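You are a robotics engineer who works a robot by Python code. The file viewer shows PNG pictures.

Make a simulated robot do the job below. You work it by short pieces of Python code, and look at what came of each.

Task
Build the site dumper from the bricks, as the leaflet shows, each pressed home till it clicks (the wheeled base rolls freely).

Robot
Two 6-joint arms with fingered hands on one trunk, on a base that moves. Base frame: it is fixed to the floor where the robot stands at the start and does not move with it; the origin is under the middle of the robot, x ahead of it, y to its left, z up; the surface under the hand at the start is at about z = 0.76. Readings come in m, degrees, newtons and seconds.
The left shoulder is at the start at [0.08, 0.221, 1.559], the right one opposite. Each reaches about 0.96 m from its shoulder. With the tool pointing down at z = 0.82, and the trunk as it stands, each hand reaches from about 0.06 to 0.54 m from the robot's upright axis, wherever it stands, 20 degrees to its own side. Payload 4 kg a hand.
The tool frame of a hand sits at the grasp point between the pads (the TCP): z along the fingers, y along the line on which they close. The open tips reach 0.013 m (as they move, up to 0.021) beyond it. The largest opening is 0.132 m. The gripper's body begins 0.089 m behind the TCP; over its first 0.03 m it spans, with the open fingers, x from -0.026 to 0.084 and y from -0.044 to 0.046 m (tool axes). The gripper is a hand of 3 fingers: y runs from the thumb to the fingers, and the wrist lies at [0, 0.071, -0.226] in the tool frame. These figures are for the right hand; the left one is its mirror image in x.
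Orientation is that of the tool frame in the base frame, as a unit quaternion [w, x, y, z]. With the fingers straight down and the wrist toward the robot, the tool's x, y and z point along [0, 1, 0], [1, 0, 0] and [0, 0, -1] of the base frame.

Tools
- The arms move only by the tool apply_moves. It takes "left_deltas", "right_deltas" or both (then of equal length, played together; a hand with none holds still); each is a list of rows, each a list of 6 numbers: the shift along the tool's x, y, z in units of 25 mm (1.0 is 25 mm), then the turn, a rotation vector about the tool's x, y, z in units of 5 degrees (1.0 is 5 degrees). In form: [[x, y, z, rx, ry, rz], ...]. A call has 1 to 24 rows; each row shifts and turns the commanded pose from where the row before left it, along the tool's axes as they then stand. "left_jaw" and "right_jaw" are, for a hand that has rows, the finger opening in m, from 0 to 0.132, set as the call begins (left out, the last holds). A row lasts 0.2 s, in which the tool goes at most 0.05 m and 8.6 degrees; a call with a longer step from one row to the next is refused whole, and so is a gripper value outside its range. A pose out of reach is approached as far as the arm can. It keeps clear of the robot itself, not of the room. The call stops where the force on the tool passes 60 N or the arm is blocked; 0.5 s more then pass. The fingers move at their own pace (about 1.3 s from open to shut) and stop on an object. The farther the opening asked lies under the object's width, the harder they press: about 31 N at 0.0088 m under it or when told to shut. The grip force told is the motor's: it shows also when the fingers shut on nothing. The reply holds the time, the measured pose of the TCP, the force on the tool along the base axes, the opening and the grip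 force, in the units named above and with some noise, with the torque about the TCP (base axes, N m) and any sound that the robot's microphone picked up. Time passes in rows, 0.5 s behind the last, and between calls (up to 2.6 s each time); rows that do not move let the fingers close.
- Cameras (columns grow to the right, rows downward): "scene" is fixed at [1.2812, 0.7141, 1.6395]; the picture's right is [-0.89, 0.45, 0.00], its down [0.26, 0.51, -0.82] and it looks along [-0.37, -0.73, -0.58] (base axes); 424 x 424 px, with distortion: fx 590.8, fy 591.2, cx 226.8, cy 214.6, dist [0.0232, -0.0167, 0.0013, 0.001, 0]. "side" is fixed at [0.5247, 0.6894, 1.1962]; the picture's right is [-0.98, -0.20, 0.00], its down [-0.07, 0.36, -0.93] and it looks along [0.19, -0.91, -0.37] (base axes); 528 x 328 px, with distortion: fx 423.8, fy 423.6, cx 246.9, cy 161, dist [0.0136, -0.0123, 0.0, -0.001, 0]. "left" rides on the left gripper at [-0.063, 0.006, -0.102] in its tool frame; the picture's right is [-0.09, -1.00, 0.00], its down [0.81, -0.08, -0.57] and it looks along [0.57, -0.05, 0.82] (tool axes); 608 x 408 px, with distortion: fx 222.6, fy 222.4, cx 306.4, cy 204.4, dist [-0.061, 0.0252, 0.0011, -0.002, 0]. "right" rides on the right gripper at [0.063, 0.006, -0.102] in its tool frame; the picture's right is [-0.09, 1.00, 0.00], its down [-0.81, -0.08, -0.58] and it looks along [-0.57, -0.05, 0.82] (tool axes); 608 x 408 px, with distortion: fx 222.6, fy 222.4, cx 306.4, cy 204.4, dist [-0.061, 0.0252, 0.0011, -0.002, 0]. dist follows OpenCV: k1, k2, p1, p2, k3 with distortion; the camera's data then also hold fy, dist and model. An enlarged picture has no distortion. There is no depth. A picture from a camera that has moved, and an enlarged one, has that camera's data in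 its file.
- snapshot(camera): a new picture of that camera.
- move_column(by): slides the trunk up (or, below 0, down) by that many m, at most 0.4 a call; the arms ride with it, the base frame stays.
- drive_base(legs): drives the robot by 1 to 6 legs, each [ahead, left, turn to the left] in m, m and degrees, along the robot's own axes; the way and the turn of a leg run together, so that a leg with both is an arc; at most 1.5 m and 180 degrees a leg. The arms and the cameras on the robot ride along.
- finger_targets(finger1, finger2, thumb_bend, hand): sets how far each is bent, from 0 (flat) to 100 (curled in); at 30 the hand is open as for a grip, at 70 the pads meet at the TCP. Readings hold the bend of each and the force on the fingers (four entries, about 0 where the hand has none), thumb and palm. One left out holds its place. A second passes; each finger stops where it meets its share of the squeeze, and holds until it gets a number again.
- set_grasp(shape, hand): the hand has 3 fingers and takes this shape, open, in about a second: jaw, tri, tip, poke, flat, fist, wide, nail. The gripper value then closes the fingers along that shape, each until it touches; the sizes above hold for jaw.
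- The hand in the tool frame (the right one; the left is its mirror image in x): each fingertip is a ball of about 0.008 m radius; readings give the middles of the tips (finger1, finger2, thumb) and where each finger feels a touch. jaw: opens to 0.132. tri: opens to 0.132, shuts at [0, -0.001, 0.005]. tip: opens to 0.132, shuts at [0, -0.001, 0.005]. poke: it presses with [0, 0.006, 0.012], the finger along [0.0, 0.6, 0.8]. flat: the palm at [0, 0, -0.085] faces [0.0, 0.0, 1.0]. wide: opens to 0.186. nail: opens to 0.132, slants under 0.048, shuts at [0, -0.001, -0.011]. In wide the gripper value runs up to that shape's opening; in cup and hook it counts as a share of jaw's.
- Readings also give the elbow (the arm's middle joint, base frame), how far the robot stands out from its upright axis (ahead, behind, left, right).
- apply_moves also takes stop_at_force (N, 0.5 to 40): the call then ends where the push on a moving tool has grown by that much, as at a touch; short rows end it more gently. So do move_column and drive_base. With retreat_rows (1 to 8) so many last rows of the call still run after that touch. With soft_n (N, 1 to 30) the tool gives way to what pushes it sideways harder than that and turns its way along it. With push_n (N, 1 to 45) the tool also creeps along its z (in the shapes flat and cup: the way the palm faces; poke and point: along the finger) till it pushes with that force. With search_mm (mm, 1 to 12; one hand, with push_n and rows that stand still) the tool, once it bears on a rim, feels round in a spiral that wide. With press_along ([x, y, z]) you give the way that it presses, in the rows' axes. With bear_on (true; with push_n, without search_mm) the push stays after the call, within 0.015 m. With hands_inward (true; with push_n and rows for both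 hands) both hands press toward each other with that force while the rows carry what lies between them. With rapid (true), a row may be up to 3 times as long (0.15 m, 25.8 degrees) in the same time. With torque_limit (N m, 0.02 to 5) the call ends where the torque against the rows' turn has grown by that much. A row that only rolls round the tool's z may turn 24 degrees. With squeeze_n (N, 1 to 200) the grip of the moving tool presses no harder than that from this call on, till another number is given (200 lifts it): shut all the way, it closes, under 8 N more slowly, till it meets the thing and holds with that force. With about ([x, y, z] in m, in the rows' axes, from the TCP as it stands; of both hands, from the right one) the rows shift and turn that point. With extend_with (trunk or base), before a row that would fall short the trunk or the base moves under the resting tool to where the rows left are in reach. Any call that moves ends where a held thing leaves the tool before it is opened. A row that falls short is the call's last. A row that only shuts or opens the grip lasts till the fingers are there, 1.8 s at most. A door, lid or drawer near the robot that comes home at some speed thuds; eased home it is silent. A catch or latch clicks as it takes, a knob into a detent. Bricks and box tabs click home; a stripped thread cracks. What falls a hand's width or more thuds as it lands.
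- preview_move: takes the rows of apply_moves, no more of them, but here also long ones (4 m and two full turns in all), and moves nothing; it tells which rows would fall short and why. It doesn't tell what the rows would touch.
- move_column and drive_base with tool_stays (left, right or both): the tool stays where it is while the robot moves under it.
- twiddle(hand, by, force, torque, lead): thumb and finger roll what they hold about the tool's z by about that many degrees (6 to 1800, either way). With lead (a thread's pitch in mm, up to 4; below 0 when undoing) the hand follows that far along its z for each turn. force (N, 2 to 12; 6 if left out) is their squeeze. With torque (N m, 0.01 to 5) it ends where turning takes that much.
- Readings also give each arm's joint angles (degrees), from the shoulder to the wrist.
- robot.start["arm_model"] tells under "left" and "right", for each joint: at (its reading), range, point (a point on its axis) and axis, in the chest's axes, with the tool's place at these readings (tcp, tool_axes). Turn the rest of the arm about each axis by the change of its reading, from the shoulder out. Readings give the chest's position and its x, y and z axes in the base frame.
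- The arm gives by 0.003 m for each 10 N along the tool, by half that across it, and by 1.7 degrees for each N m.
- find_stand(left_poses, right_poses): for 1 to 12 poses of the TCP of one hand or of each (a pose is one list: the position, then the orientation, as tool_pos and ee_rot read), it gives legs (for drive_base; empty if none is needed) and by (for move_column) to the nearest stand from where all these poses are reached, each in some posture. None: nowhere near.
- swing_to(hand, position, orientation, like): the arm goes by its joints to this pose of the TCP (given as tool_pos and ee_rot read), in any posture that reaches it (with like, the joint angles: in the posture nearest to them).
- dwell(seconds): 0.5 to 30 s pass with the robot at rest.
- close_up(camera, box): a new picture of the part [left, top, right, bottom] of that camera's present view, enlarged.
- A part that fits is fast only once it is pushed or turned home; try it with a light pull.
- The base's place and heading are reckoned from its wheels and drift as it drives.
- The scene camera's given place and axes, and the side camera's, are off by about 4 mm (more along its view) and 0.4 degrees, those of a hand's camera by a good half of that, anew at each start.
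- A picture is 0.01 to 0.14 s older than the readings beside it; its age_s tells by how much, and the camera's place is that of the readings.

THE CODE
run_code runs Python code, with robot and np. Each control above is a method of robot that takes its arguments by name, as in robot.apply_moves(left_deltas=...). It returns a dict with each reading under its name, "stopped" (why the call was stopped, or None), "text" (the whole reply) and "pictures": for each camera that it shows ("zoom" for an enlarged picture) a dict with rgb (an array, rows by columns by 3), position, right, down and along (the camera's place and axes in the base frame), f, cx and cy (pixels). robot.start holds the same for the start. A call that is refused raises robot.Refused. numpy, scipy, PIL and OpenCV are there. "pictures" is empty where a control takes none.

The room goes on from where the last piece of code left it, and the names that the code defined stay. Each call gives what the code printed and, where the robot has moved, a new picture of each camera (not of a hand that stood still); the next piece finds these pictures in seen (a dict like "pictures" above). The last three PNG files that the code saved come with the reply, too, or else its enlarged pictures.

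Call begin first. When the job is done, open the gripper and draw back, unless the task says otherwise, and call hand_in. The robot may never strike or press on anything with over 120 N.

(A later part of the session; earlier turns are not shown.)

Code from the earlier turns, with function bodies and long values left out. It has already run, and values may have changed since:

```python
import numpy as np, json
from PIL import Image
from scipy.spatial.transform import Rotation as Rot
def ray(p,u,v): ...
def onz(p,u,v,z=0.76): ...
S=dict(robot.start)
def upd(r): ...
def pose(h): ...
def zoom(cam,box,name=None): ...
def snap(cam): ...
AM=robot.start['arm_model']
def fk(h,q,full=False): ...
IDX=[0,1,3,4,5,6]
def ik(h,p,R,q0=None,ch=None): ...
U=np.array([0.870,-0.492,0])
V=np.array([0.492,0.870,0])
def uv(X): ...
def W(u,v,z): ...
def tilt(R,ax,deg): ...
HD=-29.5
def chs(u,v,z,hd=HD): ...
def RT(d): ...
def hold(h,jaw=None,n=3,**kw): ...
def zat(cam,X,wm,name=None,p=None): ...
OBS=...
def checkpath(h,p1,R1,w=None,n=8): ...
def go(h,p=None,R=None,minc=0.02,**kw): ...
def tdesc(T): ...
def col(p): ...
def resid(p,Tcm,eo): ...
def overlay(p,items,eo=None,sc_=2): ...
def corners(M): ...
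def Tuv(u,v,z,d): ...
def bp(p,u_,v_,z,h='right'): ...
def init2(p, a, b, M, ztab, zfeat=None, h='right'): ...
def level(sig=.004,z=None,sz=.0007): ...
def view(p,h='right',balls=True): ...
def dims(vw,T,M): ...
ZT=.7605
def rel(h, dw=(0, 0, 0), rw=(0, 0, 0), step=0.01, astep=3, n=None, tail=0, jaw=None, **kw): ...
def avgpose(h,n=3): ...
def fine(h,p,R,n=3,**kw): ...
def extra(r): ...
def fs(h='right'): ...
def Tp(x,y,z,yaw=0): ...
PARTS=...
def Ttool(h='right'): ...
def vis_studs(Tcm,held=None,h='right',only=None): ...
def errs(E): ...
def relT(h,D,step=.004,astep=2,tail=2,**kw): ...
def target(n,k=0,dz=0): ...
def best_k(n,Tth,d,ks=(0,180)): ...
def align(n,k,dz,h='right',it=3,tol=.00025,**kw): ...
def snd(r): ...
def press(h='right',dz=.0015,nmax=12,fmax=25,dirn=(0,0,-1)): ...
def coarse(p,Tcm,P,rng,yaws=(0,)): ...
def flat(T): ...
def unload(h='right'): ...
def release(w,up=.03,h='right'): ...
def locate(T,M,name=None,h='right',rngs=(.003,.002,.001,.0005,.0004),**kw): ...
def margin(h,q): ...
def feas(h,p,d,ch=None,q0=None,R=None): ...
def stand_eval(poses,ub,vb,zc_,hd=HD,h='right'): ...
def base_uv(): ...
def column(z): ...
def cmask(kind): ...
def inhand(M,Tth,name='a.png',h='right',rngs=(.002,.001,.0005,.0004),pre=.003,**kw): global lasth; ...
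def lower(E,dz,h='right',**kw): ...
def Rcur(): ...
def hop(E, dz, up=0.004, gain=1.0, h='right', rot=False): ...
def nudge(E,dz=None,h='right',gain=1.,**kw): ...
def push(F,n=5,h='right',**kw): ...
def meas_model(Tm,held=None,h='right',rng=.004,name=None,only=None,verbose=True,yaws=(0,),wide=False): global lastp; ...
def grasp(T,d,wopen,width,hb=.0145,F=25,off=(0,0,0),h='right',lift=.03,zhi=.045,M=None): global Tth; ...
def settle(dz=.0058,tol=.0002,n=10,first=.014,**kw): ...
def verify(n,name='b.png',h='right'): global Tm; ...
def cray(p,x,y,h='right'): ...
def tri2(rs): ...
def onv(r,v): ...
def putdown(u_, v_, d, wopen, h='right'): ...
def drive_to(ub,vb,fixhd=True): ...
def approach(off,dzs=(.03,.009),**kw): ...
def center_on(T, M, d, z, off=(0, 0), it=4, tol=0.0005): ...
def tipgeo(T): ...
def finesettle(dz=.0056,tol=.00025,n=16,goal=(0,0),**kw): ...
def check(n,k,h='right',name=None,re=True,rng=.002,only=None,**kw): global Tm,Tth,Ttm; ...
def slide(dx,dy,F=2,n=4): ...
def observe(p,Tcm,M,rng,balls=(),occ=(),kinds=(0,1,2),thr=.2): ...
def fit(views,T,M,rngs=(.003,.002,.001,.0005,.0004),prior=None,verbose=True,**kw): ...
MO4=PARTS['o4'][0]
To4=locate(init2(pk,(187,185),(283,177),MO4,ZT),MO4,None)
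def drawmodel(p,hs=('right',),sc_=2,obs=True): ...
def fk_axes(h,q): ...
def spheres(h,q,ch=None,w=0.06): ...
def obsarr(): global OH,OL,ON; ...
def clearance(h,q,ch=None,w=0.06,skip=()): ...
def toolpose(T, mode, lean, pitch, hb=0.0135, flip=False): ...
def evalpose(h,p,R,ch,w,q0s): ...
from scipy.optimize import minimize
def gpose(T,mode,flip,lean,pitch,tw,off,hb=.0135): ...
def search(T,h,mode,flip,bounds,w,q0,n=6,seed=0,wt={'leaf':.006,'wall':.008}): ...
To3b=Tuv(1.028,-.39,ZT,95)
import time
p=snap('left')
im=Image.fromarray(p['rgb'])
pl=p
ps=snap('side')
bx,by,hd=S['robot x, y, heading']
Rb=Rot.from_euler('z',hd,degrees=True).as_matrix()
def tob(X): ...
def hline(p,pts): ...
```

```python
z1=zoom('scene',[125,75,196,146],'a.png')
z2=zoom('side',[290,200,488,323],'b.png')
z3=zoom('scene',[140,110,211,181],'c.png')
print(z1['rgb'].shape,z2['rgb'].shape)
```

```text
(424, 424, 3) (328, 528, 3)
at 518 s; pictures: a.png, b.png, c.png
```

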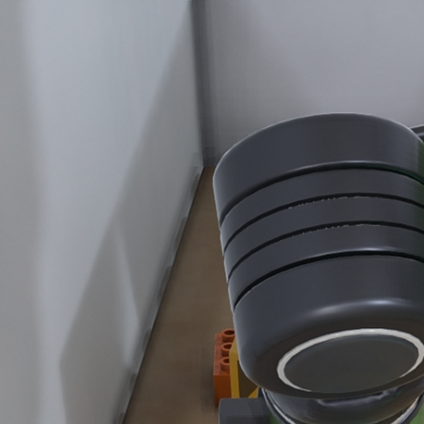

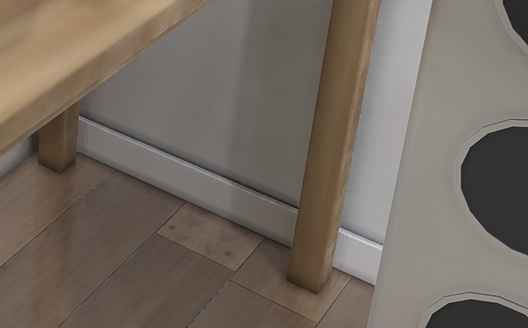

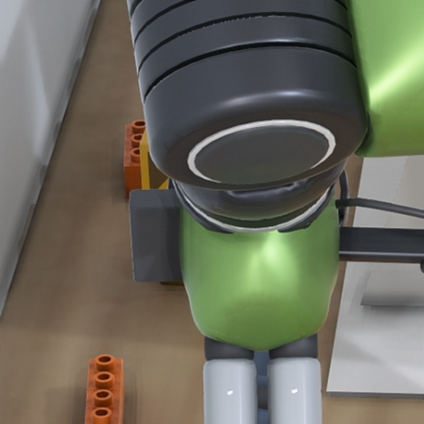

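```python
for nm,(x,y) in dict(leg_l=(288,280),leg_f=(317,293),leg_r=(331,274),bleg_l=(38,163),bleg_f=(60,173),bleg_r=(76,162),sk1=(120,172),sk2=(280,243),sk3=(372,284),backsk=(2,178),backsk2=(30,153)).items():
    print(nm,uv(onz(z2,x,y,0.)))
print('table corner',uv(onz(z1,204,168,ZT)),'edge',uv(onz(z1,124,420,ZT)))
for x,y in((203,160),(198,80),(192,5)):
    o,d=ray(z1,x,y);t=(-0.72-o@V)/(d@V);print('room corner',uv(o+t*d))
print('far brick near-left bottom',uv(onz(z3,126,198,ZT)),'top',uv(onz(z3,124,161,ZT+.0192)),'studs',uv(onz(z3,140,124,ZT+.0235)),uv(onz(z3,139,138,ZT+.0235)),uv(onz(z3,138,152,ZT+.0235)))
print('o4 studs',uv(onz(z3,105,359,ZT+.0235)),uv(onz(z3,103,413,ZT+.0235)), tdesc(To4), tdesc(To3b))
def colclr(ub,vb,hd):
    a=np.radians(hd-HD);R2=np.array([[np.cos(a),-np.sin(a)],[np.sin(a),np.cos(a)]])
    C=np.array([[-.05,-.09],[-.05,.09],[-.2,-.09],[-.2,.09]])@R2.T+[ub,vb]
    c1=.511-C[:,0].max()
    out=[]
    for leg in((.56,-.59),(1.02,-.59)):
        l=np.abs(R2.T@(np.array(leg)-[ub,vb]))-.2;out.append(np.linalg.norm(np.maximum(l,0))-.1-.04)
    ext=.2*(abs(np.cos(a))+abs(np.sin(a)))+.1
    return c1,min(out),vb-ext+.70
def search2(T,h,mode,flip,bounds,w,q0,n=5,seed=0,wt={'leaf':.004,'wall':.008},it=160,hb=.0135,qmin=20):
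    rs=np.random.RandomState(seed);lo,hi=np.array(bounds,float).T;out=[]
    def ev(x,qq):
        x=np.clip(x,lo,hi);cc=colclr(x[0],x[1],HD+x[7])
        if cc[0]<.03: x[0]-=.03-cc[0]
        ch=chs(*x[:3],HD+x[7]);p,R=gpose(T,mode,flip,*x[3:7],hb=hb);q,e=ik(h,p,R,qq,ch);c=clearance(h,q,ch,w,skip=('table',))
        vals=[v+wt.get(n_,0) for v,n_,_ in c]
        s=min(vals)+.05*np.mean(vals[:4])-e*3-.002*max(0,8-margin(h,q))-.002*max(0,qmin-q[3])-.002*max(0,18-abs(q[5]))-max(0,.05-min(cc[1:]))
        return s,q,c,x
    for i in range(n):
        c0=[ev(lo+(hi-lo)*rs.rand(len(lo)),q0[j%len(q0)]) for j in range(16)];s,q,c,x=max(c0,key=lambda a:a[0]);sig=.2
        for j in range(it):
            s2,q2,c2,x2=ev(x+(hi-lo)*sig*rs.randn(len(lo))*(rs.rand(len(lo))<.5),q)
            if s2>s: s,q,c,x=s2,q2,c2,x2
            sig=max(.02,sig*.985)
        out.append((round(s,3),x.round(3).tolist(),q.round(0).astype(int).tolist(),c[:4]))
    for o in sorted(out,reverse=True)[:2]: print(h,mode,flip,o)
    return sorted(out,reverse=True)
t0=time.time()
B=[(.3,.56),(-.3,.2),(1.4,1.58),(0,22),(-15,15),(-10,10),(-.002,.002),(0,90)]
Q0=[[40,20,0,30,-60,-40,-90],[40,20,0,30,60,40,90],[40,20,0,30,0,-60,0],[40,20,0,30,0,60,0]]
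res={}
for mode,flip in(('ends',0),('ends',1),('across',0)):
    res[mode,flip]=search2(To3b,'right',mode,flip,B,.062 if mode=='ends' else .03,Q0,n=3)
    print(time.time()-t0)
```

```text
leg_l [ 0.5687 -0.6052  0.    ]
leg_f [ 0.5239 -0.6062  0.    ]
leg_r [ 0.524  -0.6622  0.    ]
bleg_l [ 1.0305 -0.6078  0.    ]
bleg_f [ 0.9844 -0.6083  0.    ]
bleg_r [ 0.9809 -0.6551  0.    ]
sk1 [ 0.9061 -0.6805  0.    ]
sk2 [ 0.6139 -0.6811  0.    ]
sk3 [ 0.468  -0.6811  0.    ]
backsk [ 1.0531 -0.529   0.    ]
backsk2 [ 1.0588 -0.624   0.    ]
table corner [ 1.0853 -0.6666  0.7605] edge [ 1.0843 -0.356   0.7605]
room corner [ 1.0945 -0.72    0.7413]
room corner [ 1.0941 -0.72    0.7929]
room corner [ 1.0945 -0.72    0.84  ]
far brick near-left bottom [ 1.0388 -0.3725  0.7605] top [ 1.0392 -0.3772  0.7797] studs [ 1.035  -0.4109  0.784 ] [ 1.0335 -0.395   0.784 ] [ 1.0319 -0.3793  0.784 ]
o4 studs [ 1.02   -0.1702  0.784 ] [ 1.0141 -0.1221  0.784 ] (array([ 1.0077, -0.1485,  0.7588]), np.float64(95.74), array([-0.003,  0.001,  1.   ])) (array([ 1.0269, -0.3896,  0.7605]), np.float64(95.0), array([0., 0., 1.]))
right ends 0 (np.float64(0.018), [0.451, -0.009, 1.534, 4.256, -14.969, 2.794, -0.002, 1.454], [20, 33, 0, 22, 149, 42, 87], [(0.007, 'wall', 'box'), (0.015, 'mast1', 'pip'), (0.031, 'leaf', 'fore'), (0.208, 'cone', 'elbow')])
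right ends 0 (np.float64(0.018), [0.425, -0.15, 1.58, 3.956, -14.774, 3.987, -0.001, 17.262], [23, 28, 0, 21, -36, -43, -76], [(0.007, 'wall', 'box'), (0.014, 'mast1', 'pip'), (0.038, 'leaf', 'fore'), (0.25, 'rwall', 'pip')])
25.504613399505615
right ends 1 (np.float64(0.011), [0.506, 0.001, 1.563, 19.162, -1.731, 7.068, -0.001, 11.506], [50, 26, 0, 24, 37, -75, 15], [(-0.0, 'wall', 'cam'), (0.008, 'mast1', 'pip'), (0.009, 'leaf', 'fore'), (0.195, 'rwall', 'wrist')])
right ends 1 (np.float64(0.007), [0.461, 0.021, 1.551, 17.281, 2.224, -9.592, -0.0, 34.327], [82, 29, 0, 20, 40, -74, 20], [(-0.004, 'wall', 'cam'), (0.003, 'leaf', 'fore'), (0.004, 'mast1', 'pip'), (0.198, 'cone', 'elbow')])
54.061110973358154
right across 0 (np.float64(0.0), [0.493, 0.049, 1.54, 1.493, -15.0, -3.495, -0.001, 4.506], [43, 30, 0, 21, 61, -41, 102], [(-0.011, 'wall', 'pip'), (-0.007, 'leaf', 'fore'), (0.057, 'mast1', 'tip'), (0.207, 'cone', 'elbow')])
right across 0 (np.float64(-0.002), [0.361, 0.116, 1.446, 0.0, -6.822, -10.0, -0.002, 30.294], [72, 42, 0, 21, -136, 41, -63], [(-0.012, 'wall', 'pip'), (-0.007, 'leaf', 'fore'), (0.051, 'mast1', 'dip'), (0.119, 'cone', 'elbow')])
84.95836281776428
at 518 s; pictures: none, as the robot has not moved
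```

```python
OBS['wall']=([1.078,-2,0],[1.3,2,3]);OBS['rwall']=([-1,-1.2,0],[1.3,-.68,3]);obsarr()
To3b=Tuv(1.024,-.394,ZT,95.)
def colclr(ub,vb,hd):
    a=np.radians(hd-HD);R2=np.array([[np.cos(a),-np.sin(a)],[np.sin(a),np.cos(a)]])
    C=np.array([[-.05,-.09],[-.05,.09],[-.2,-.09],[-.2,.09]])@R2.T+[ub,vb]
    c1=.511-C[:,0].max();out=[]
    for leg in((.55,-.625),(1.01,-.625)):
        l=np.abs(R2.T@(np.array(leg)-[ub,vb]))-.2;out.append(np.linalg.norm(np.maximum(l,0))-.1-.04)
    ext=.2*(abs(np.cos(a))+abs(np.sin(a)))+.1
    return c1,min(out),vb-ext+.67
GN=sorted(set(ON)-{'table'})
def clrvec(h,q,ch,w):
    sp=spheres(h,q,ch,w);C=np.array([s[0] for s in sp]);X=np.c_[C@U,C@V,C[:,2]];r=np.array([s[1] for s in sp])
    dd=np.maximum(OL[None]-X[:,None],X[:,None]-OH[None])
    D=np.linalg.norm(np.maximum(0,dd),axis=2)+np.minimum(0,dd.max(2))-r[:,None]
    on=np.array(ON);return {g:D[:,on==g].min(1) for g in set(ON) if g!='table'}
def opt(T,mode,flip,w,x0,q0,h='right',groups=('wall','leaf','mast1','jibs','tower','hook','cone'),wt={'leaf':0.,'wall':.008,'jibs':-.004,'hook':-.004},qmin=20,bl=None,hb=.0135):
    bl=bl or ([(-10,18),(-5,5)] if mode=='ends' else [(-18,18),(-18,18)])
    bnd=[(.2,.56),(-.3,.5),(1.35,1.58),*bl,(-8,8),(-.002,.002),(-20,90)]
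    rg=np.array(AM[h]['range'],float)[IDX]+[10,-10];rg[2,0]=qmin
    if q0[5]<0: rg[4,1]=-20
    else: rg[4,0]=20
    sc=np.array([.1,.1,.1,10,10,10,.01,20]+[20]*6+[.01])
    def un(y):
        y=y*sc;q=np.zeros(7);q[IDX]=y[8:14];return y[:8],q,y[14]
    def eq(y):
        x,q,t=un(y);c,C=chs(*x[:3],HD+x[7]);p,R=gpose(T,mode,flip,*x[3:7],hb=hb);pp,RR=fk(h,q)
        return np.r_[(C@pp+c-p)*10,Rot.from_matrix(C@RR@R.T).as_rotvec()*2]
    def ineq(y):
        x,q,t=un(y);cv=clrvec(h,q,chs(*x[:3],HD+x[7]),w);cc=colclr(x[0],x[1],HD+x[7])
        return np.r_[np.concatenate([cv[g]+wt.get(g,0)-t for g in groups]),cc[0]-.03,cc[1]-.05,cc[2]-.05]*20
    q,e=ik(h,*gpose(T,mode,flip,*x0[3:7],hb=hb),q0,chs(*x0[:3],HD+x0[7]))
    lo=np.r_[[b[0] for b in bnd],rg[:,0],-.1];hi=np.r_[[b[1] for b in bnd],rg[:,1],.06]
    y0=np.clip(np.r_[x0,q[IDX],-.02],lo,hi)/sc
    s=minimize(lambda y:-y[14]+.01*(y[3]**2+y[4]**2+y[5]**2),y0,method='SLSQP',bounds=list(zip(lo/sc,hi/sc)),constraints=[dict(type='eq',fun=eq),dict(type='ineq',fun=ineq)],options=dict(maxiter=50,ftol=1e-3))
    x,q,t=un(s.x);ok=np.abs(eq(s.x)).max()<.01
    print(mode,flip,'ok' if ok else 'BAD','t %.3f'%t,x.round(3).tolist(),q.round(0).astype(int).tolist(),clearance(h,q,chs(*x[:3],HD+x[7]),w,skip=('table',))[:4])
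    return t if ok else -1,x,q
t0=time.time()
for x0 in([.43,-.15,1.58,4,0,0,0,20],[.45,0,1.55,4,0,0,0,40]):
    opt(To3b,'ends',0,.062,x0,[23,28,0,25,-36,-43,-76])
    opt(To3b,'across',0,.03,x0,[43,30,0,25,-100,-41,-60])
    opt(To3b,'across',1,.03,x0,[43,30,0,25,0,-70,0])
    print(time.time()-t0)
```

```text
ends 0 ok t 0.010 [0.435, -0.166, 1.58, -0.602, -5.0, 3.349, -0.002, 19.215] [19, 28, 0, 20, -46, -52, -68] [(0.002, 'wall', 'box'), (0.01, 'mast1', 'pip'), (0.048, 'leaf', 'fore'), (0.211, 'rwall', 'pip')]
across 0 ok t -0.044 [0.374, -0.262, 1.575, 14.003, 14.388, -7.63, 0.0, 20.074] [5, 23, 0, 20, -111, -24, -68] [(-0.044, 'leaf', 'fore'), (0.006, 'wall', 'pip'), (0.024, 'mast1', 'box'), (0.187, 'rwall', 'upper')]
across 1 ok t 0.011 [0.423, -0.15, 1.566, 18.0, 0.968, -4.989, 0.002, 19.348] [26, 27, 0, 26, -4, -75, -5] [(0.003, 'wall', 'pip'), (0.014, 'mast1', 'cam'), (0.041, 'leaf', 'pip'), (0.221, 'rwall', 'wrist')]
1.6723885536193848
ends 0 ok t 0.010 [0.46, -0.026, 1.566, -0.602, -5.0, 3.349, -0.002, 39.204] [68, 15, 0, 45, -41, -44, -102] [(0.002, 'wall', 'box'), (0.01, 'mast1', 'pip'), (0.029, 'leaf', 'fore'), (0.125, 'cone', 'elbow')]
across 0 ok t -0.002 [0.246, -0.271, 1.515, -4.637, 17.618, -8.0, 0.002, 73.436] [80, 34, 0, 20, -38, -20, -157] [(-0.01, 'wall', 'pip'), (-0.002, 'leaf', 'fore'), (0.021, 'mast1', 'palm'), (0.181, 'jibs', 'cuff')]
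across 1 ok t 0.011 [0.403, -0.075, 1.567, 18.0, 2.821, -5.022, 0.002, 37.624] [61, 30, 0, 20, -12, -70, -17] [(0.003, 'wall', 'pip'), (0.011, 'mast1', 'cam'), (0.041, 'leaf', 'pip'), (0.213, 'cone', 'elbow')]
5.592374324798584
at 518 s; pictures: none, as the robot has not moved
```

```python
t0=time.time()
Tb2=To3b.copy();Tb2[:3,3]+=-.03*V
for x0 in([.43,-.15,1.58,4,0,0,0,20],):
    sol3=opt(Tb2,'ends',0,.125,x0,[23,28,0,25,-36,-43,-76],bl=[(-10,18),(-3,3)])
print('o4')
sols={}
for i,x0 in enumerate(([.43,-.15,1.58,4,0,0,0,20],[.45,0.05,1.57,4,0,0,0,10],[.45,0.1,1.57,4,0,0,0,40])):
    sols['e0',i]=opt(To4,'ends',0,.08,x0,[23,28,0,25,-36,-43,-76])
    sols['e1',i]=opt(To4,'ends',1,.08,x0,[23,28,0,25,36,-60,20])
    sols['a0',i]=opt(To4,'across',0,.032,x0,[10,30,0,25,-80,-30,-100])
    sols['a1',i]=opt(To4,'across',1,.032,x0,[10,30,0,25,0,-70,0])
    print(time.time()-t0)
```

```text
ends 0 ok t 0.019 [0.429, -0.155, 1.58, 3.572, -3.0, -0.02, -0.002, 19.234] [23, 26, 0, 22, -50, -51, -64] [(0.011, 'wall', 'box'), (0.019, 'mast1', 'pip'), (0.036, 'leaf', 'fore'), (0.165, 'rwall', 'pip')]
o4
ends 0 ok t 0.006 [0.492, -0.212, 1.578, 1.562, -5.0, 8.0, -0.002, 23.107] [-17, 28, 0, 20, -35, -68, -43] [(0.01, 'jibs', 'wrist'), (0.015, 'hook', 'wrist'), (0.023, 'wall', 'box'), (0.035, 'mast1', 'pip')]
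ends 1 ok t 0.017 [0.524, -0.236, 1.58, 13.762, 5.0, 8.0, 0.002, 4.584] [-31, 27, 0, 20, 49, -35, 69] [(0.009, 'wall', 'cam'), (0.017, 'leaf', 'fore'), (0.036, 'mast1', 'pip'), (0.081, 'hook', 'palm')]
across 0 ok t 0.015 [0.448, -0.2, 1.58, -3.316, 12.173, 8.0, 0.002, 23.323] [-13, 27, 0, 20, -51, -28, -119] [(0.007, 'wall', 'pip'), (0.015, 'leaf', 'fore'), (0.019, 'hook', 'wrist'), (0.021, 'jibs', 'wrist')]
across 1 ok t 0.026 [0.428, -0.132, 1.557, 18.0, -1.844, -5.729, 0.002, 20.182] [0, 25, 0, 32, 9, -77, 16] [(0.018, 'wall', 'pip'), (0.029, 'leaf', 'fore'), (0.049, 'jibs', 'wrist'), (0.065, 'hook', 'wrist')]
4.080919027328491
ends 0 ok t 0.004 [0.453, -0.037, 1.58, 2.691, -5.0, 8.0, -0.002, 10.417] [-8, 28, 0, 20, -44, -57, -56] [(0.008, 'jibs', 'wrist'), (0.012, 'hook', 'wrist'), (0.025, 'wall', 'box'), (0.033, 'leaf', 'cam')]
ends 1 ok t 0.023 [0.473, 0.344, 1.52, 16.283, 5.0, 8.0, 0.002, 33.374] [86, 35, 0, 20, 23, -81, 8] [(0.015, 'wall', 'cam'), (0.023, 'leaf', 'wrist'), (0.027, 'jibs', 'fore'), (0.035, 'cone', 'cuff')]
across 0 ok t 0.014 [0.444, 0.063, 1.58, -2.531, 4.898, -8.0, -0.002, 9.515] [8, 14, 0, 42, -19, -20, -162] [(0.006, 'wall', 'pip'), (0.014, 'leaf', 'fore'), (0.018, 'hook', 'wrist'), (0.018, 'jibs', 'wrist')]
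across 1 ok t 0.026 [0.437, 0.066, 1.556, 18.0, -0.694, -5.729, 0.002, 8.497] [10, 25, 0, 32, 0, -79, -2] [(0.018, 'wall', 'pip'), (0.036, 'leaf', 'fore'), (0.046, 'jibs', 'wrist'), (0.055, 'cone', 'cuff')]
8.337153911590576
ends 0 ok t 0.011 [0.427, 0.037, 1.566, -6.943, -5.0, 8.0, -0.002, 38.58] [41, 12, 0, 49, -39, -62, -89] [(0.003, 'wall', 'wrist'), (0.011, 'cone', 'cuff'), (0.015, 'jibs', 'wrist'), (0.025, 'hook', 'fore')]
ends 1 ok t 0.023 [0.454, 0.299, 1.528, 16.279, 5.0, 8.0, 0.002, 43.911] [97, 33, 0, 20, 23, -80, 8] [(0.015, 'wall', 'cam'), (0.023, 'leaf', 'wrist'), (0.03, 'jibs', 'fore'), (0.036, 'mast1', 'pip')]
across 0 ok t 0.015 [0.412, -0.004, 1.498, 10.108, 10.134, -8.0, -0.002, -19.265] [-34, 35, 0, 20, -72, -20, -105] [(0.015, 'leaf', 'fore'), (0.015, 'tower', 'fore'), (0.017, 'wall', 'pip'), (0.019, 'hook', 'wrist')]
across 1 ok t 0.026 [0.406, 0.107, 1.578, 18.0, 0.69, -5.729, 0.002, 38.26] [56, 19, 0, 37, -7, -77, -14] [(0.018, 'wall', 'pip'), (0.028, 'cone', 'cuff'), (0.038, 'jibs', 'fore'), (0.041, 'leaf', 'pip')]
12.51764726638794
at 518 s; pictures: none, as the robot has not moved
```

```python
Tb2=To4.copy();Tb2[:3,3]+=-.02*V
sA=opt(Tb2,'ends',0,.115,[.43,-.15,1.58,4,0,0,0,20],[23,28,0,25,-36,-43,-76],bl=[(-10,18),(-4,4)])
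ch1=chs(.288,.2544,1.58,-28.7)
def Rlp(d,lean,pitch=0): return tilt(tilt(RT(d),V,-lean),U,-pitch)
R1=Rlp(95,15);print(uv(R1[:,2]))
q1,e=ik('right',W(.86,.12,1.17),R1,None,ch1);print(q1.round(0),e,clearance('right',q1,ch1,.06)[:3])
for t in np.linspace(0,1,9):
    ch=chs(.288+(.40-.288)*t,.2544+(-.15-.2544)*t,1.58,-28.7+19*t);c,C=ch;pp,RR=fk('right',q1)
    print(round(t,2),uv(C@pp+c),clearance('right',q1,ch,.06)[:2],clearance('left',np.array(S['left_joint angles']),ch,.06)[:1])
```

```text
ends 0 ok t 0.014 [0.473, -0.158, 1.577, -3.756, -3.12, 8.0, 0.002, 22.755] [-7, 27, 0, 22, -37, -68, -55] [(0.006, 'wall', 'wrist'), (0.014, 'mast1', 'pip'), (0.018, 'jibs', 'wrist'), (0.034, 'hook', 'wrist')]
[ 0.2587 -0.     -0.9659]
[ -19.   17.    0.  106.  -48. -112.  -93.] 4.3138798645590804e-14 [(0.148, 'jibs', 'tip'), (0.162, 'cone', 'tip'), (0.174, 'hook', 'tip')]
0.0 [0.8591 0.1199 1.17  ] [(0.148, 'jibs', 'tip'), (0.162, 'cone', 'tip')] [(0.326, 'excav', 'tip')]
0.12 [0.8782 0.0932 1.17  ] [(0.13, 'jibs', 'tip'), (0.155, 'cone', 'tip')] [(0.334, 'excav', 'tip')]
0.25 [0.8962 0.0667 1.17  ] [(0.117, 'jibs', 'tip'), (0.146, 'hook', 'tip')] [(0.343, 'excav', 'tip')]
0.38 [0.9133 0.0403 1.17  ] [(0.11, 'jibs', 'tip'), (0.14, 'hook', 'tip')] [(0.351, 'excav', 'tip')]
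0.5 [0.9294 0.014  1.17  ] [(0.108, 'jibs', 'tip'), (0.13, 'wall', 'tip')] [(0.353, 'jib2', 'elbow')]
0.62 [ 0.9444 -0.0122  1.17  ] [(0.109, 'jibs', 'tip'), (0.113, 'wall', 'tip')] [(0.333, 'jibs', 'elbow')]
0.75 [ 0.9585 -0.0383  1.17  ] [(0.098, 'wall', 'dip'), (0.104, 'jibs', 'tip')] [(0.298, 'jibs', 'elbow')]
0.88 [ 0.9715 -0.0645  1.17  ] [(0.083, 'wall', 'pip'), (0.103, 'jibs', 'tip')] [(0.268, 'jibs', 'elbow')]
1.0 [ 0.9836 -0.0908  1.17  ] [(0.068, 'wall', 'pip'), (0.106, 'jibs', 'tip')] [(0.242, 'jibs', 'elbow')]
at 518 s; pictures: none, as the robot has not moved
```

```python
column(1.578)
R1=Rlp(95,22)
go('right',W(.84,.12,1.17),R1,jaw=.06,minc=.04)
print(S['right_joint angles'])
def drive3(ub,vb,hd,**kw):
    (u0,v0),h0=base_uv();dh=hd-h0
    if abs(dh)>.8:
        r=upd(robot.drive_base(legs=[[0,0,float(dh)]],**kw));print('turned',r['stopped']);(u0,v0),h0=base_uv()
    d=W(ub-u0,vb-v0,0);a=np.radians(h0);ah=d@[np.cos(a),np.sin(a),0];lf=d@[-np.sin(a),np.cos(a),0]
    r=upd(robot.drive_base(legs=[[float(ah),float(lf),0.]],**kw));print('drove',r['stopped'],base_uv(),snd(r),'hand',uv(pose('right')[0]))
drive3(.37,-.15,HD+19.5)
```

```text
column None 1.574
right t 521.7 p [ 0.7923 -0.3075  1.1702] z [ 0.329 -0.186 -0.926] yaw_y 65.16 F [0.5, 0.9, -0.2] w 0.0596 gf 0.1 stop None
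[-22.1, 10.4, 0.0, 114.5, -50.3, -109.7, -88.4]
turned None
drove None (array([ 0.3632, -0.1556]), -11.4) [] hand [ 0.9275 -0.117   1.1702]
at 526 s; pictures: scene, right, left, side
```

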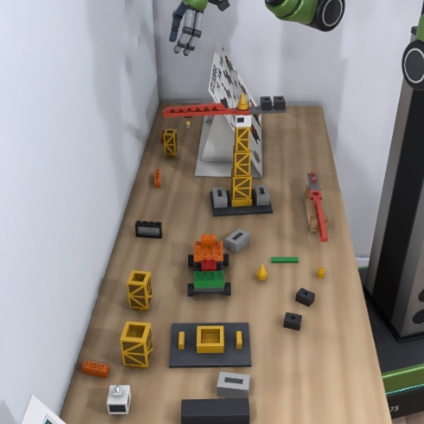

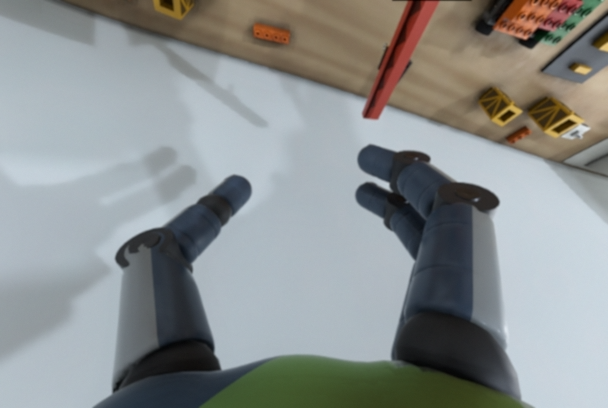

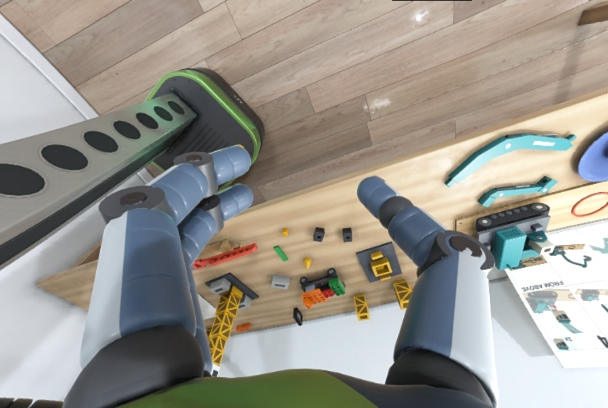

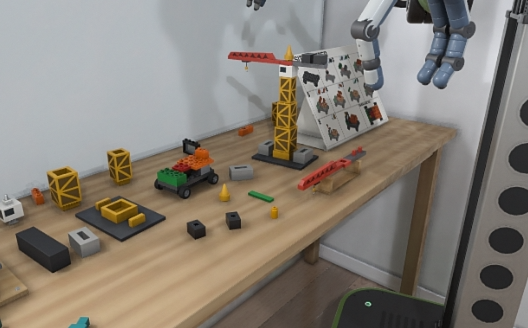

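```python
for P,Rr in((W(.94,-.25,1.10),Rlp(100,5)),):
    print(checkpath('right',P,Rr))
go('right',W(.94,-.25,1.10),Rlp(100,5),minc=.04,jaw=.12)
hold('right',None,2)
print(S['right_joint angles'])
pA=snap('right');Image.fromarray(pA['rgb']).resize((1216,816),Image.LANCZOS).save('c.png')
zA=zat('right',W(1.0,-.35,.78),.25,'a.png');zB=zat('right',W(1.0,-.15,.78),.18,'b.png')
```

```text
((0.074, 'leaf', 'tip'), 1.1133453917852468e-07, array([  -3.4356,   10.5757,    0.    ,  104.2511,  -44.6426, -112.2337,  -95.3584]))
right t 527.8 p [ 0.6921 -0.6849  1.0993] z [ 0.081 -0.038 -0.996] yaw_y 70.26 F [-0.3, 0.2, 0.3] w 0.1215 gf 0.1 stop None
[-3.5, 10.1, 0.0, 105.3, -44.8, -112.6, -95.4]
at 529 s; pictures: scene, right, left, side, c.png, a.png, b.png
```

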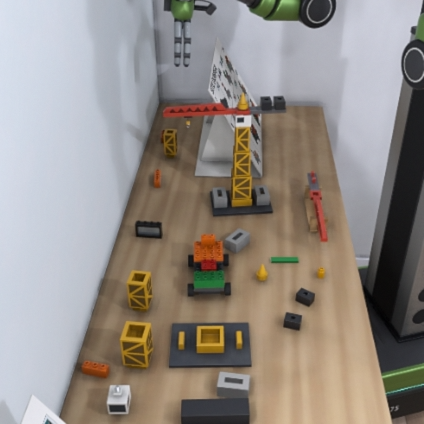

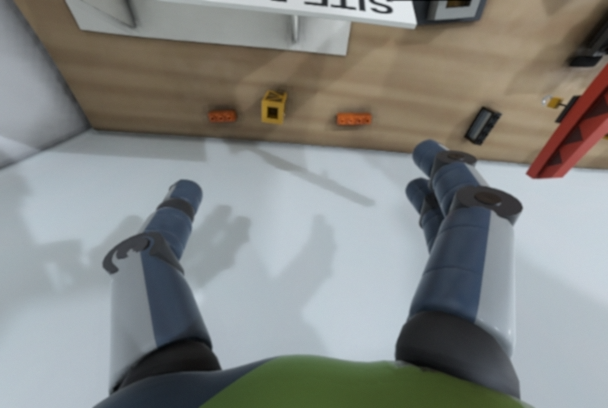

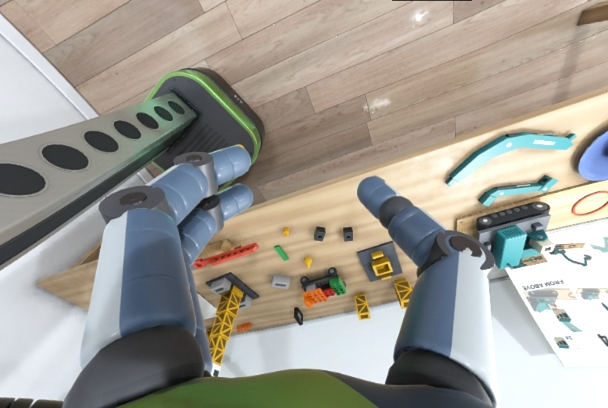

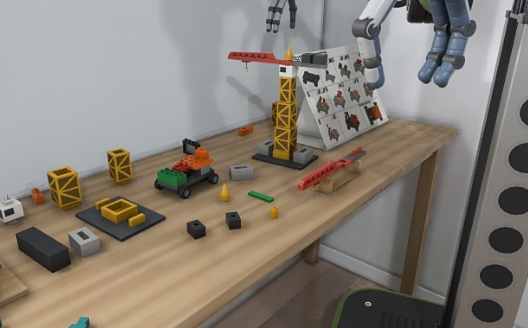

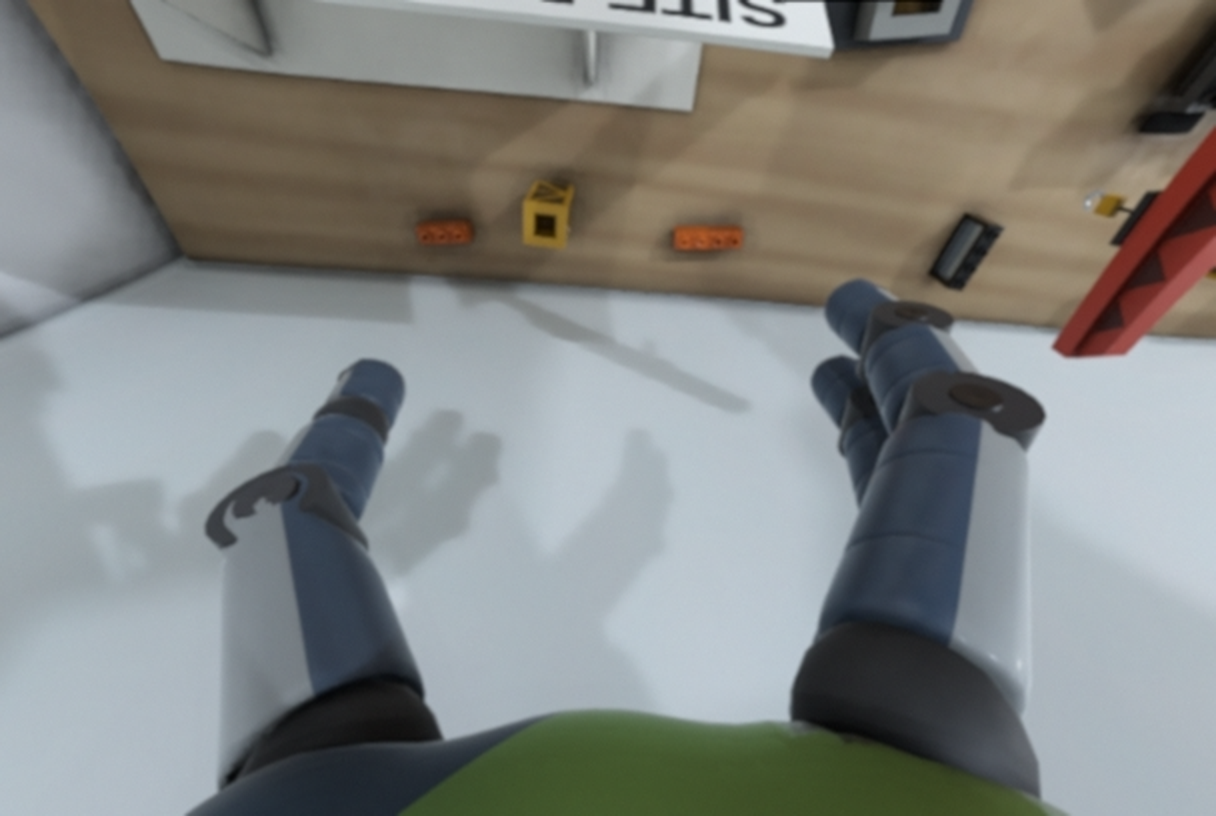

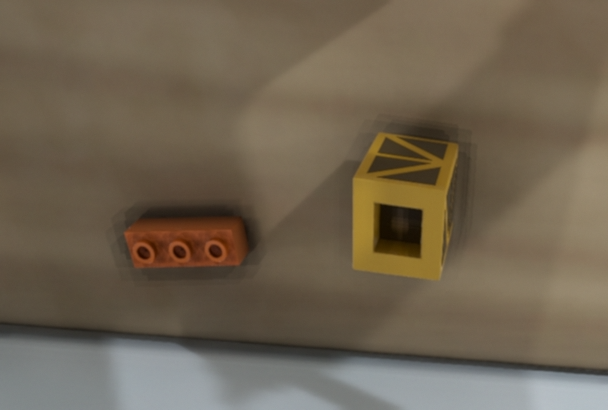

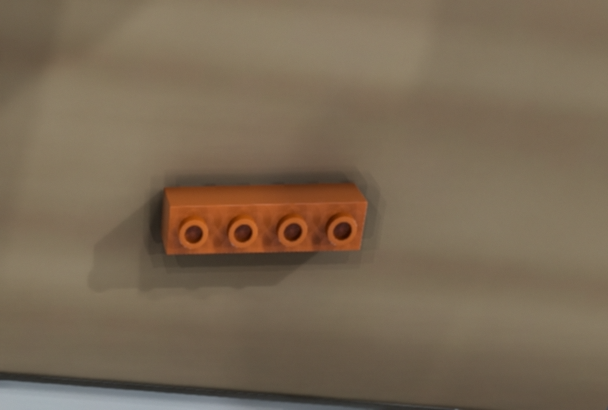

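```python
MO3=PARTS['o3a'][0]
T3=init2(zA,(144,253),(216,251),MO3,ZT);T3=locate(T3,MO3,'a.png')
T4=init2(zB,(193,234),(343,231),MO4,ZT);T4=locate(T4,MO4,'b.png')
print('mast bottom',uv(bp(zA,379,133,ZT)),uv(bp(zA,459,143,ZT)))
for zt in(.835,.84,.845):
    print('mast top',zt,[uv(bp(zA,*q_,zt))[:2].round(3).tolist() for q_ in((353,177),(445,186),(441,279),(353,269))])
print('edge',[uv(bp(zA,*q_,ZT))[:2].round(4).tolist() for q_ in((2,333),(300,350),(605,374))],[uv(bp(zB,*q_,ZT))[:2].round(4).tolist() for q_ in((2,380),(470,406))])
print('leaf foot',[uv(onz(pA,x/2,y/2,ZT+.003)).round(3).tolist() for x,y in((693,111),(162,59),(702,45))])
print('leaf top',[uv(onz(pA,x/2,y/2,1.025)).round(3).tolist() for x,y in((830,55),(570,27),(320,2))])
print('jib tip',[uv(onz(pA,x/2,y/2,z)).round(3).tolist() for x,y,z in((1054,347,1.022),(1066,357,1.045),(1125,354,1.045),(1214,130,1.022))])
print('window',uv(onz(pA,948/2,287/2,ZT+.04)),uv(onz(pA,992/2,228/2,ZT+.04)))
z1=zoom('scene',[150,85,230,165],'c.png')
```

```text
fit: edges [203] studs [3] inl 0.97 grow -0.05
located [ 1.0199 -0.406   0.7597] 95.94 [-0.002  0.002  1.   ]
 fit: edges [246] studs [4] inl 0.97 grow -0.01
located [ 1.0064 -0.1557  0.7597] 95.68 [-0.005  0.002  1.   ]
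mast bottom [ 0.9704 -0.3193  0.7605] [ 0.9717 -0.2848  0.7605]
mast top 0.835 [[0.969, -0.319], [0.969, -0.285], [1.004, -0.286], [1.003, -0.321]]
mast top 0.84 [[0.967, -0.318], [0.968, -0.285], [1.002, -0.286], [1.001, -0.32]]
mast top 0.845 [[0.966, -0.317], [0.966, -0.284], [1.0, -0.286], [0.999, -0.319]]
edge [[1.0746, -0.508], [1.0724, -0.3622], [1.0736, -0.2086]] [[1.0743, -0.2361], [1.0714, -0.0608]]
leaf foot [[0.906, -0.19, 0.764], [0.904, -0.607, 0.763], [0.862, -0.191, 0.764]]
leaf top [[0.865, -0.193, 1.025], [0.865, -0.272, 1.025], [0.865, -0.344, 1.025]]
jib tip [[0.959, -0.043, 1.022], [0.952, -0.063, 1.045], [0.948, -0.04, 1.045], [0.876, -0.056, 1.022]]
window [1.0209 0.0781 0.8005] [0.9637 0.0866 0.8005]
at 529 s; pictures: a.png, b.png, c.png
```

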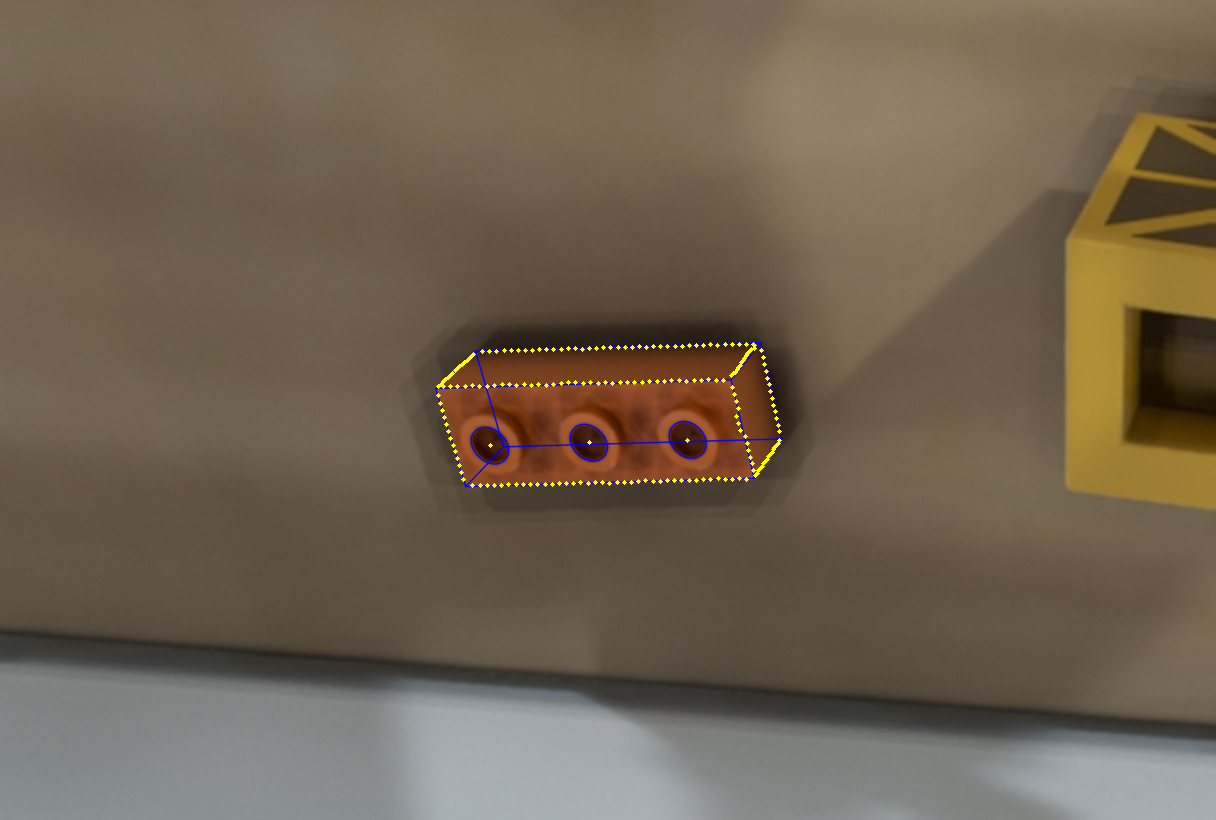

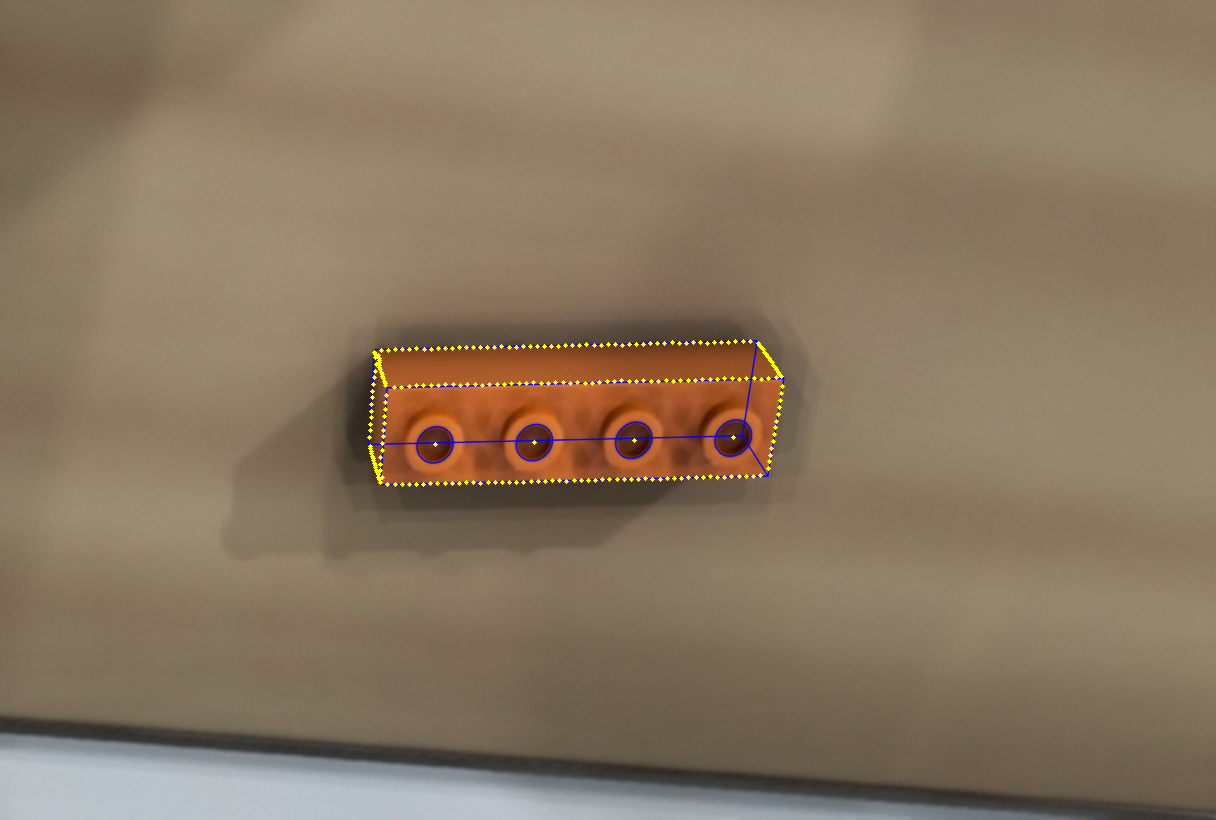

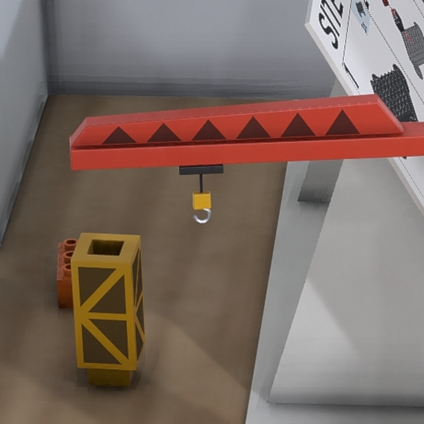

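```python
def shiftobs(du,dv):
    for n,(lo,hi) in list(OBS.items()):
        s=np.array([du,dv,0]);OBS[n]=((np.array(lo)+s).tolist(),(np.array(hi)+s).tolist())
    obsarr()
shiftobs(0,-.007)
OBS['mast1']=([.964,-.323,.76],[1.006,-.283,.845]);obsarr()
To3b,To4=T3,T4
z2=zoom('side',[220,35,308,90],'b.png')
z3=zoom('right',[500,100,608,190],'a.png')
for x0 in([.43,-.15,1.574,4,0,0,0,20],):
    s1=opt(To3b,'ends',0,.064,x0,[23,28,0,25,-36,-43,-76],bl=[(-10,18),(-3,3)])
    Tb2=To3b.copy();Tb2[:3,3]+=-.025*V
    s2=opt(Tb2,'ends',0,.112,x0,[23,28,0,25,-36,-43,-76],bl=[(-10,18),(-3,3)])
    s3=opt(To4,'ends',0,.08,x0,[23,28,0,25,-36,-43,-76])
    s4=opt(To4,'across',0,.032,x0,[10,30,0,25,-80,-30,-100])
    s5=opt(To4,'ends',1,.08,x0,[23,28,0,25,36,-60,20])
```

```text
ends 0 ok t 0.013 [0.44, -0.166, 1.58, -0.693, -3.0, 4.688, -0.002, 19.929] [21, 22, 0, 29, -47, -54, -72] [(0.005, 'wall', 'box'), (0.013, 'mast1', 'pip'), (0.035, 'leaf', 'fore'), (0.207, 'rwall', 'pip')]
ends 0 ok t 0.023 [0.432, -0.158, 1.579, 3.783, -3.0, 0.865, -0.002, 19.428] [24, 22, 0, 31, -48, -51, -69] [(0.015, 'wall', 'box'), (0.023, 'mast1', 'pip'), (0.025, 'leaf', 'fore'), (0.168, 'rwall', 'pip')]
ends 0 ok t 0.006 [0.488, -0.223, 1.579, 1.248, -5.0, 8.0, -0.002, 25.008] [-15, 28, 0, 20, -35, -68, -43] [(0.01, 'jibs', 'wrist'), (0.015, 'hook', 'wrist'), (0.023, 'wall', 'box'), (0.035, 'leaf', 'cam')]
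across 0 ok t 0.016 [0.459, -0.228, 1.58, -3.937, 12.131, 8.0, 0.002, 24.375] [-15, 27, 0, 20, -50, -30, -117] [(0.008, 'wall', 'pip'), (0.016, 'leaf', 'fore'), (0.02, 'hook', 'wrist'), (0.022, 'jibs', 'wrist')]
ends 1 ok t 0.017 [0.526, -0.236, 1.58, 13.287, 5.0, 8.0, 0.002, 3.01] [-32, 27, 0, 20, 49, -36, 69] [(0.009, 'wall', 'cam'), (0.017, 'leaf', 'fore'), (0.05, 'mast1', 'pip'), (0.081, 'hook', 'palm')]
at 529 s; pictures: b.png, a.png
```

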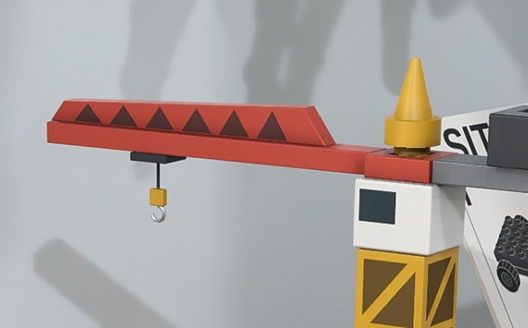

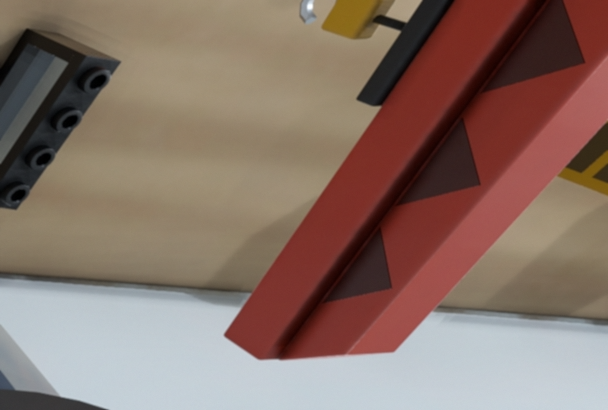

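```python
def t3(obs):
    A=np.zeros((3,3));b=np.zeros(3);rs=[]
    for p_,x,y,sh in obs:
        o,d=ray(p_,x,y);o=o+sh;M_=np.eye(3)-np.outer(d,d);A+=M_;b+=M_@o;rs.append((o,M_))
    X=np.linalg.solve(A,b);return uv(X),[round(float(np.linalg.norm(M_@(X-o))),4) for o,M_ in rs]
sh=-.007*V;shs=sh-.008*U
print('top +V',t3([(z3,394,351,0),(z2,66,99,sh),(z1,84,119,shs)]),t3([(z3,394,351,0),(z2,66,99,sh)]))
print('hook block',t3([(z3,355,12,0),(z2,158,197,sh),(z1,202,201,shs)]))
for z in(1.005,1.01,1.015,1.02): print(z,'bottom -V',uv(bp(z3,224,335,z)),uv(bp(z3,258,359,z+.012)),uv(bp(z3,408,60,z)))
```

```text
top +V (array([ 0.9518, -0.0358,  1.0415]), [0.0021, 0.0022, 0.0033]) (array([ 0.9495, -0.0353,  1.0413]), [0.001, 0.001])
hook block (array([ 0.903 , -0.0452,  0.9991]), [0.0011, 0.002, 0.002])
1.005 bottom -V [ 0.9713 -0.0157  1.005 ] [ 0.9704 -0.0184  1.017 ] [ 0.9101 -0.0257  1.005 ]
1.01 bottom -V [ 0.9687 -0.0219  1.01  ] [ 0.9676 -0.0249  1.022 ] [ 0.909  -0.0316  1.01  ]
1.015 bottom -V [ 0.9661 -0.0281  1.015 ] [ 0.9648 -0.0315  1.027 ] [ 0.908  -0.0376  1.015 ]
1.02 bottom -V [ 0.9635 -0.0343  1.02  ] [ 0.962 -0.038  1.032] [ 0.9069 -0.0435  1.02  ]
at 529 s; pictures: none, as the robot has not moved
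```

```python
lo,hi=OBS['jibs9'];OBS['jibs9']=(lo,[.967,hi[1],hi[2]]);OBS['hook']=([.89,-.052,.98],[.92,-.03,1.02]);obsarr()
for of,w in((-.012,.104),(-.018,.116),(-.024,.128)):
    Tb2=To4.copy();Tb2[:3,3]+=of*V
    s3=opt(Tb2,'ends',0,w,[.43,-.15,1.574,4,0,0,0,20],[23,28,0,25,-36,-43,-76],bl=[(-10,18),(-4,4)])
def evalat(T,mode,flip,w,lean,pitch,tw,stand,q0,off=0):
    ch=chs(*stand[:3],HD+stand[3]);p,R=gpose(T,mode,flip,lean,pitch,tw,off);q,e=ik('right',p,R,q0,ch)
    print(mode,w,lean,pitch,tw,'e %.4f'%e,q.round(0).astype(int).tolist(),clearance('right',q,ch,w,skip=('table',))[:5]);return q
stand=(.445,-.17,1.574,20)
print(colclr(stand[0],stand[1],HD+stand[3]))
for lean in(0,3,6):
    for tw in(0,6):
        evalat(To4,'ends',0,.124,lean,-3,tw,stand,[0,28,0,25,-36,-60,-60],off=-.022)
for lean in(3,6):
    evalat(To3b,'ends',0,.124,lean,-3,0,stand,[23,28,0,25,-36,-43,-76],off=-.03)
```

```text
ends 0 ok t 0.014 [0.489, -0.224, 1.58, 0.86, -4.0, 8.0, -0.002, 24.396] [-15, 28, 0, 20, -36, -68, -44] [(0.018, 'jibs', 'wrist'), (0.022, 'wall', 'box'), (0.025, 'hook', 'wrist'), (0.033, 'mast1', 'pip')]
ends 0 ok t 0.020 [0.489, -0.224, 1.578, -2.08, -4.0, 8.0, -0.002, 24.865] [-13, 28, 0, 20, -34, -69, -48] [(0.012, 'wall', 'wrist'), (0.024, 'jibs', 'wrist'), (0.026, 'mast1', 'pip'), (0.037, 'hook', 'wrist')]
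ends 0 ok t 0.022 [0.466, -0.167, 1.578, -2.167, -4.0, 8.0, 0.001, 22.038] [-8, 26, 0, 23, -37, -67, -54] [(0.014, 'wall', 'wrist'), (0.021, 'mast1', 'pip'), (0.026, 'jibs', 'wrist'), (0.038, 'hook', 'wrist')]
(np.float64(0.08220281813998526), np.float64(0.12347225750678348), np.float64(0.14365744717768458))
ends 0.124 0 -3 0 e 0.0123 [-9, 33, 0, 12, -37, -65, -44] [(0.013, 'mast1', 'pip'), (0.022, 'wall', 'wrist'), (0.025, 'jibs', 'wrist'), (0.033, 'leaf', 'cam'), (0.034, 'hook', 'wrist')]
ends 0.124 0 -3 6 e 0.0091 [-9, 33, 0, 12, -40, -63, -47] [(0.018, 'mast1', 'pip'), (0.024, 'wall', 'box'), (0.025, 'jibs', 'wrist'), (0.032, 'hook', 'wrist'), (0.035, 'leaf', 'cam')]
ends 0.124 3 -3 0 e 0.0078 [-10, 33, 0, 12, -39, -64, -41] [(0.014, 'mast1', 'pip'), (0.022, 'jibs', 'wrist'), (0.028, 'hook', 'wrist'), (0.029, 'leaf', 'cam'), (0.029, 'wall', 'wrist')]
ends 0.124 3 -3 6 e 0.0047 [-10, 32, 0, 12, -42, -62, -44] [(0.018, 'mast1', 'pip'), (0.022, 'jibs', 'wrist'), (0.025, 'hook', 'wrist'), (0.028, 'wall', 'box'), (0.03, 'leaf', 'cam')]
ends 0.124 6 -3 0 e 0.0036 [-11, 32, 0, 12, -41, -64, -38] [(0.015, 'mast1', 'pip'), (0.019, 'jibs', 'wrist'), (0.021, 'hook', 'wrist'), (0.024, 'leaf', 'cam'), (0.034, 'wall', 'box')]
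ends 0.124 6 -3 6 e 0.0008 [-11, 32, 0, 12, -44, -62, -40] [(0.019, 'hook', 'wrist'), (0.019, 'jibs', 'wrist'), (0.019, 'mast1', 'pip'), (0.025, 'leaf', 'cam'), (0.032, 'wall', 'box')]
ends 0.124 3 -3 0 e 0.0000 [24, 18, 0, 38, -46, -55, -72] [(0.01, 'wall', 'box'), (0.021, 'leaf', 'fore'), (0.022, 'mast1', 'pip'), (0.162, 'rwall', 'pip'), (0.238, 'jibs', 'elbow')]
ends 0.124 6 -3 0 e 0.0000 [24, 15, 0, 42, -46, -54, -70] [(0.012, 'leaf', 'fore'), (0.017, 'wall', 'box'), (0.022, 'mast1', 'pip'), (0.162, 'rwall', 'pip'), (0.231, 'jibs', 'elbow')]
at 529 s; pictures: none, as the robot has not moved
```

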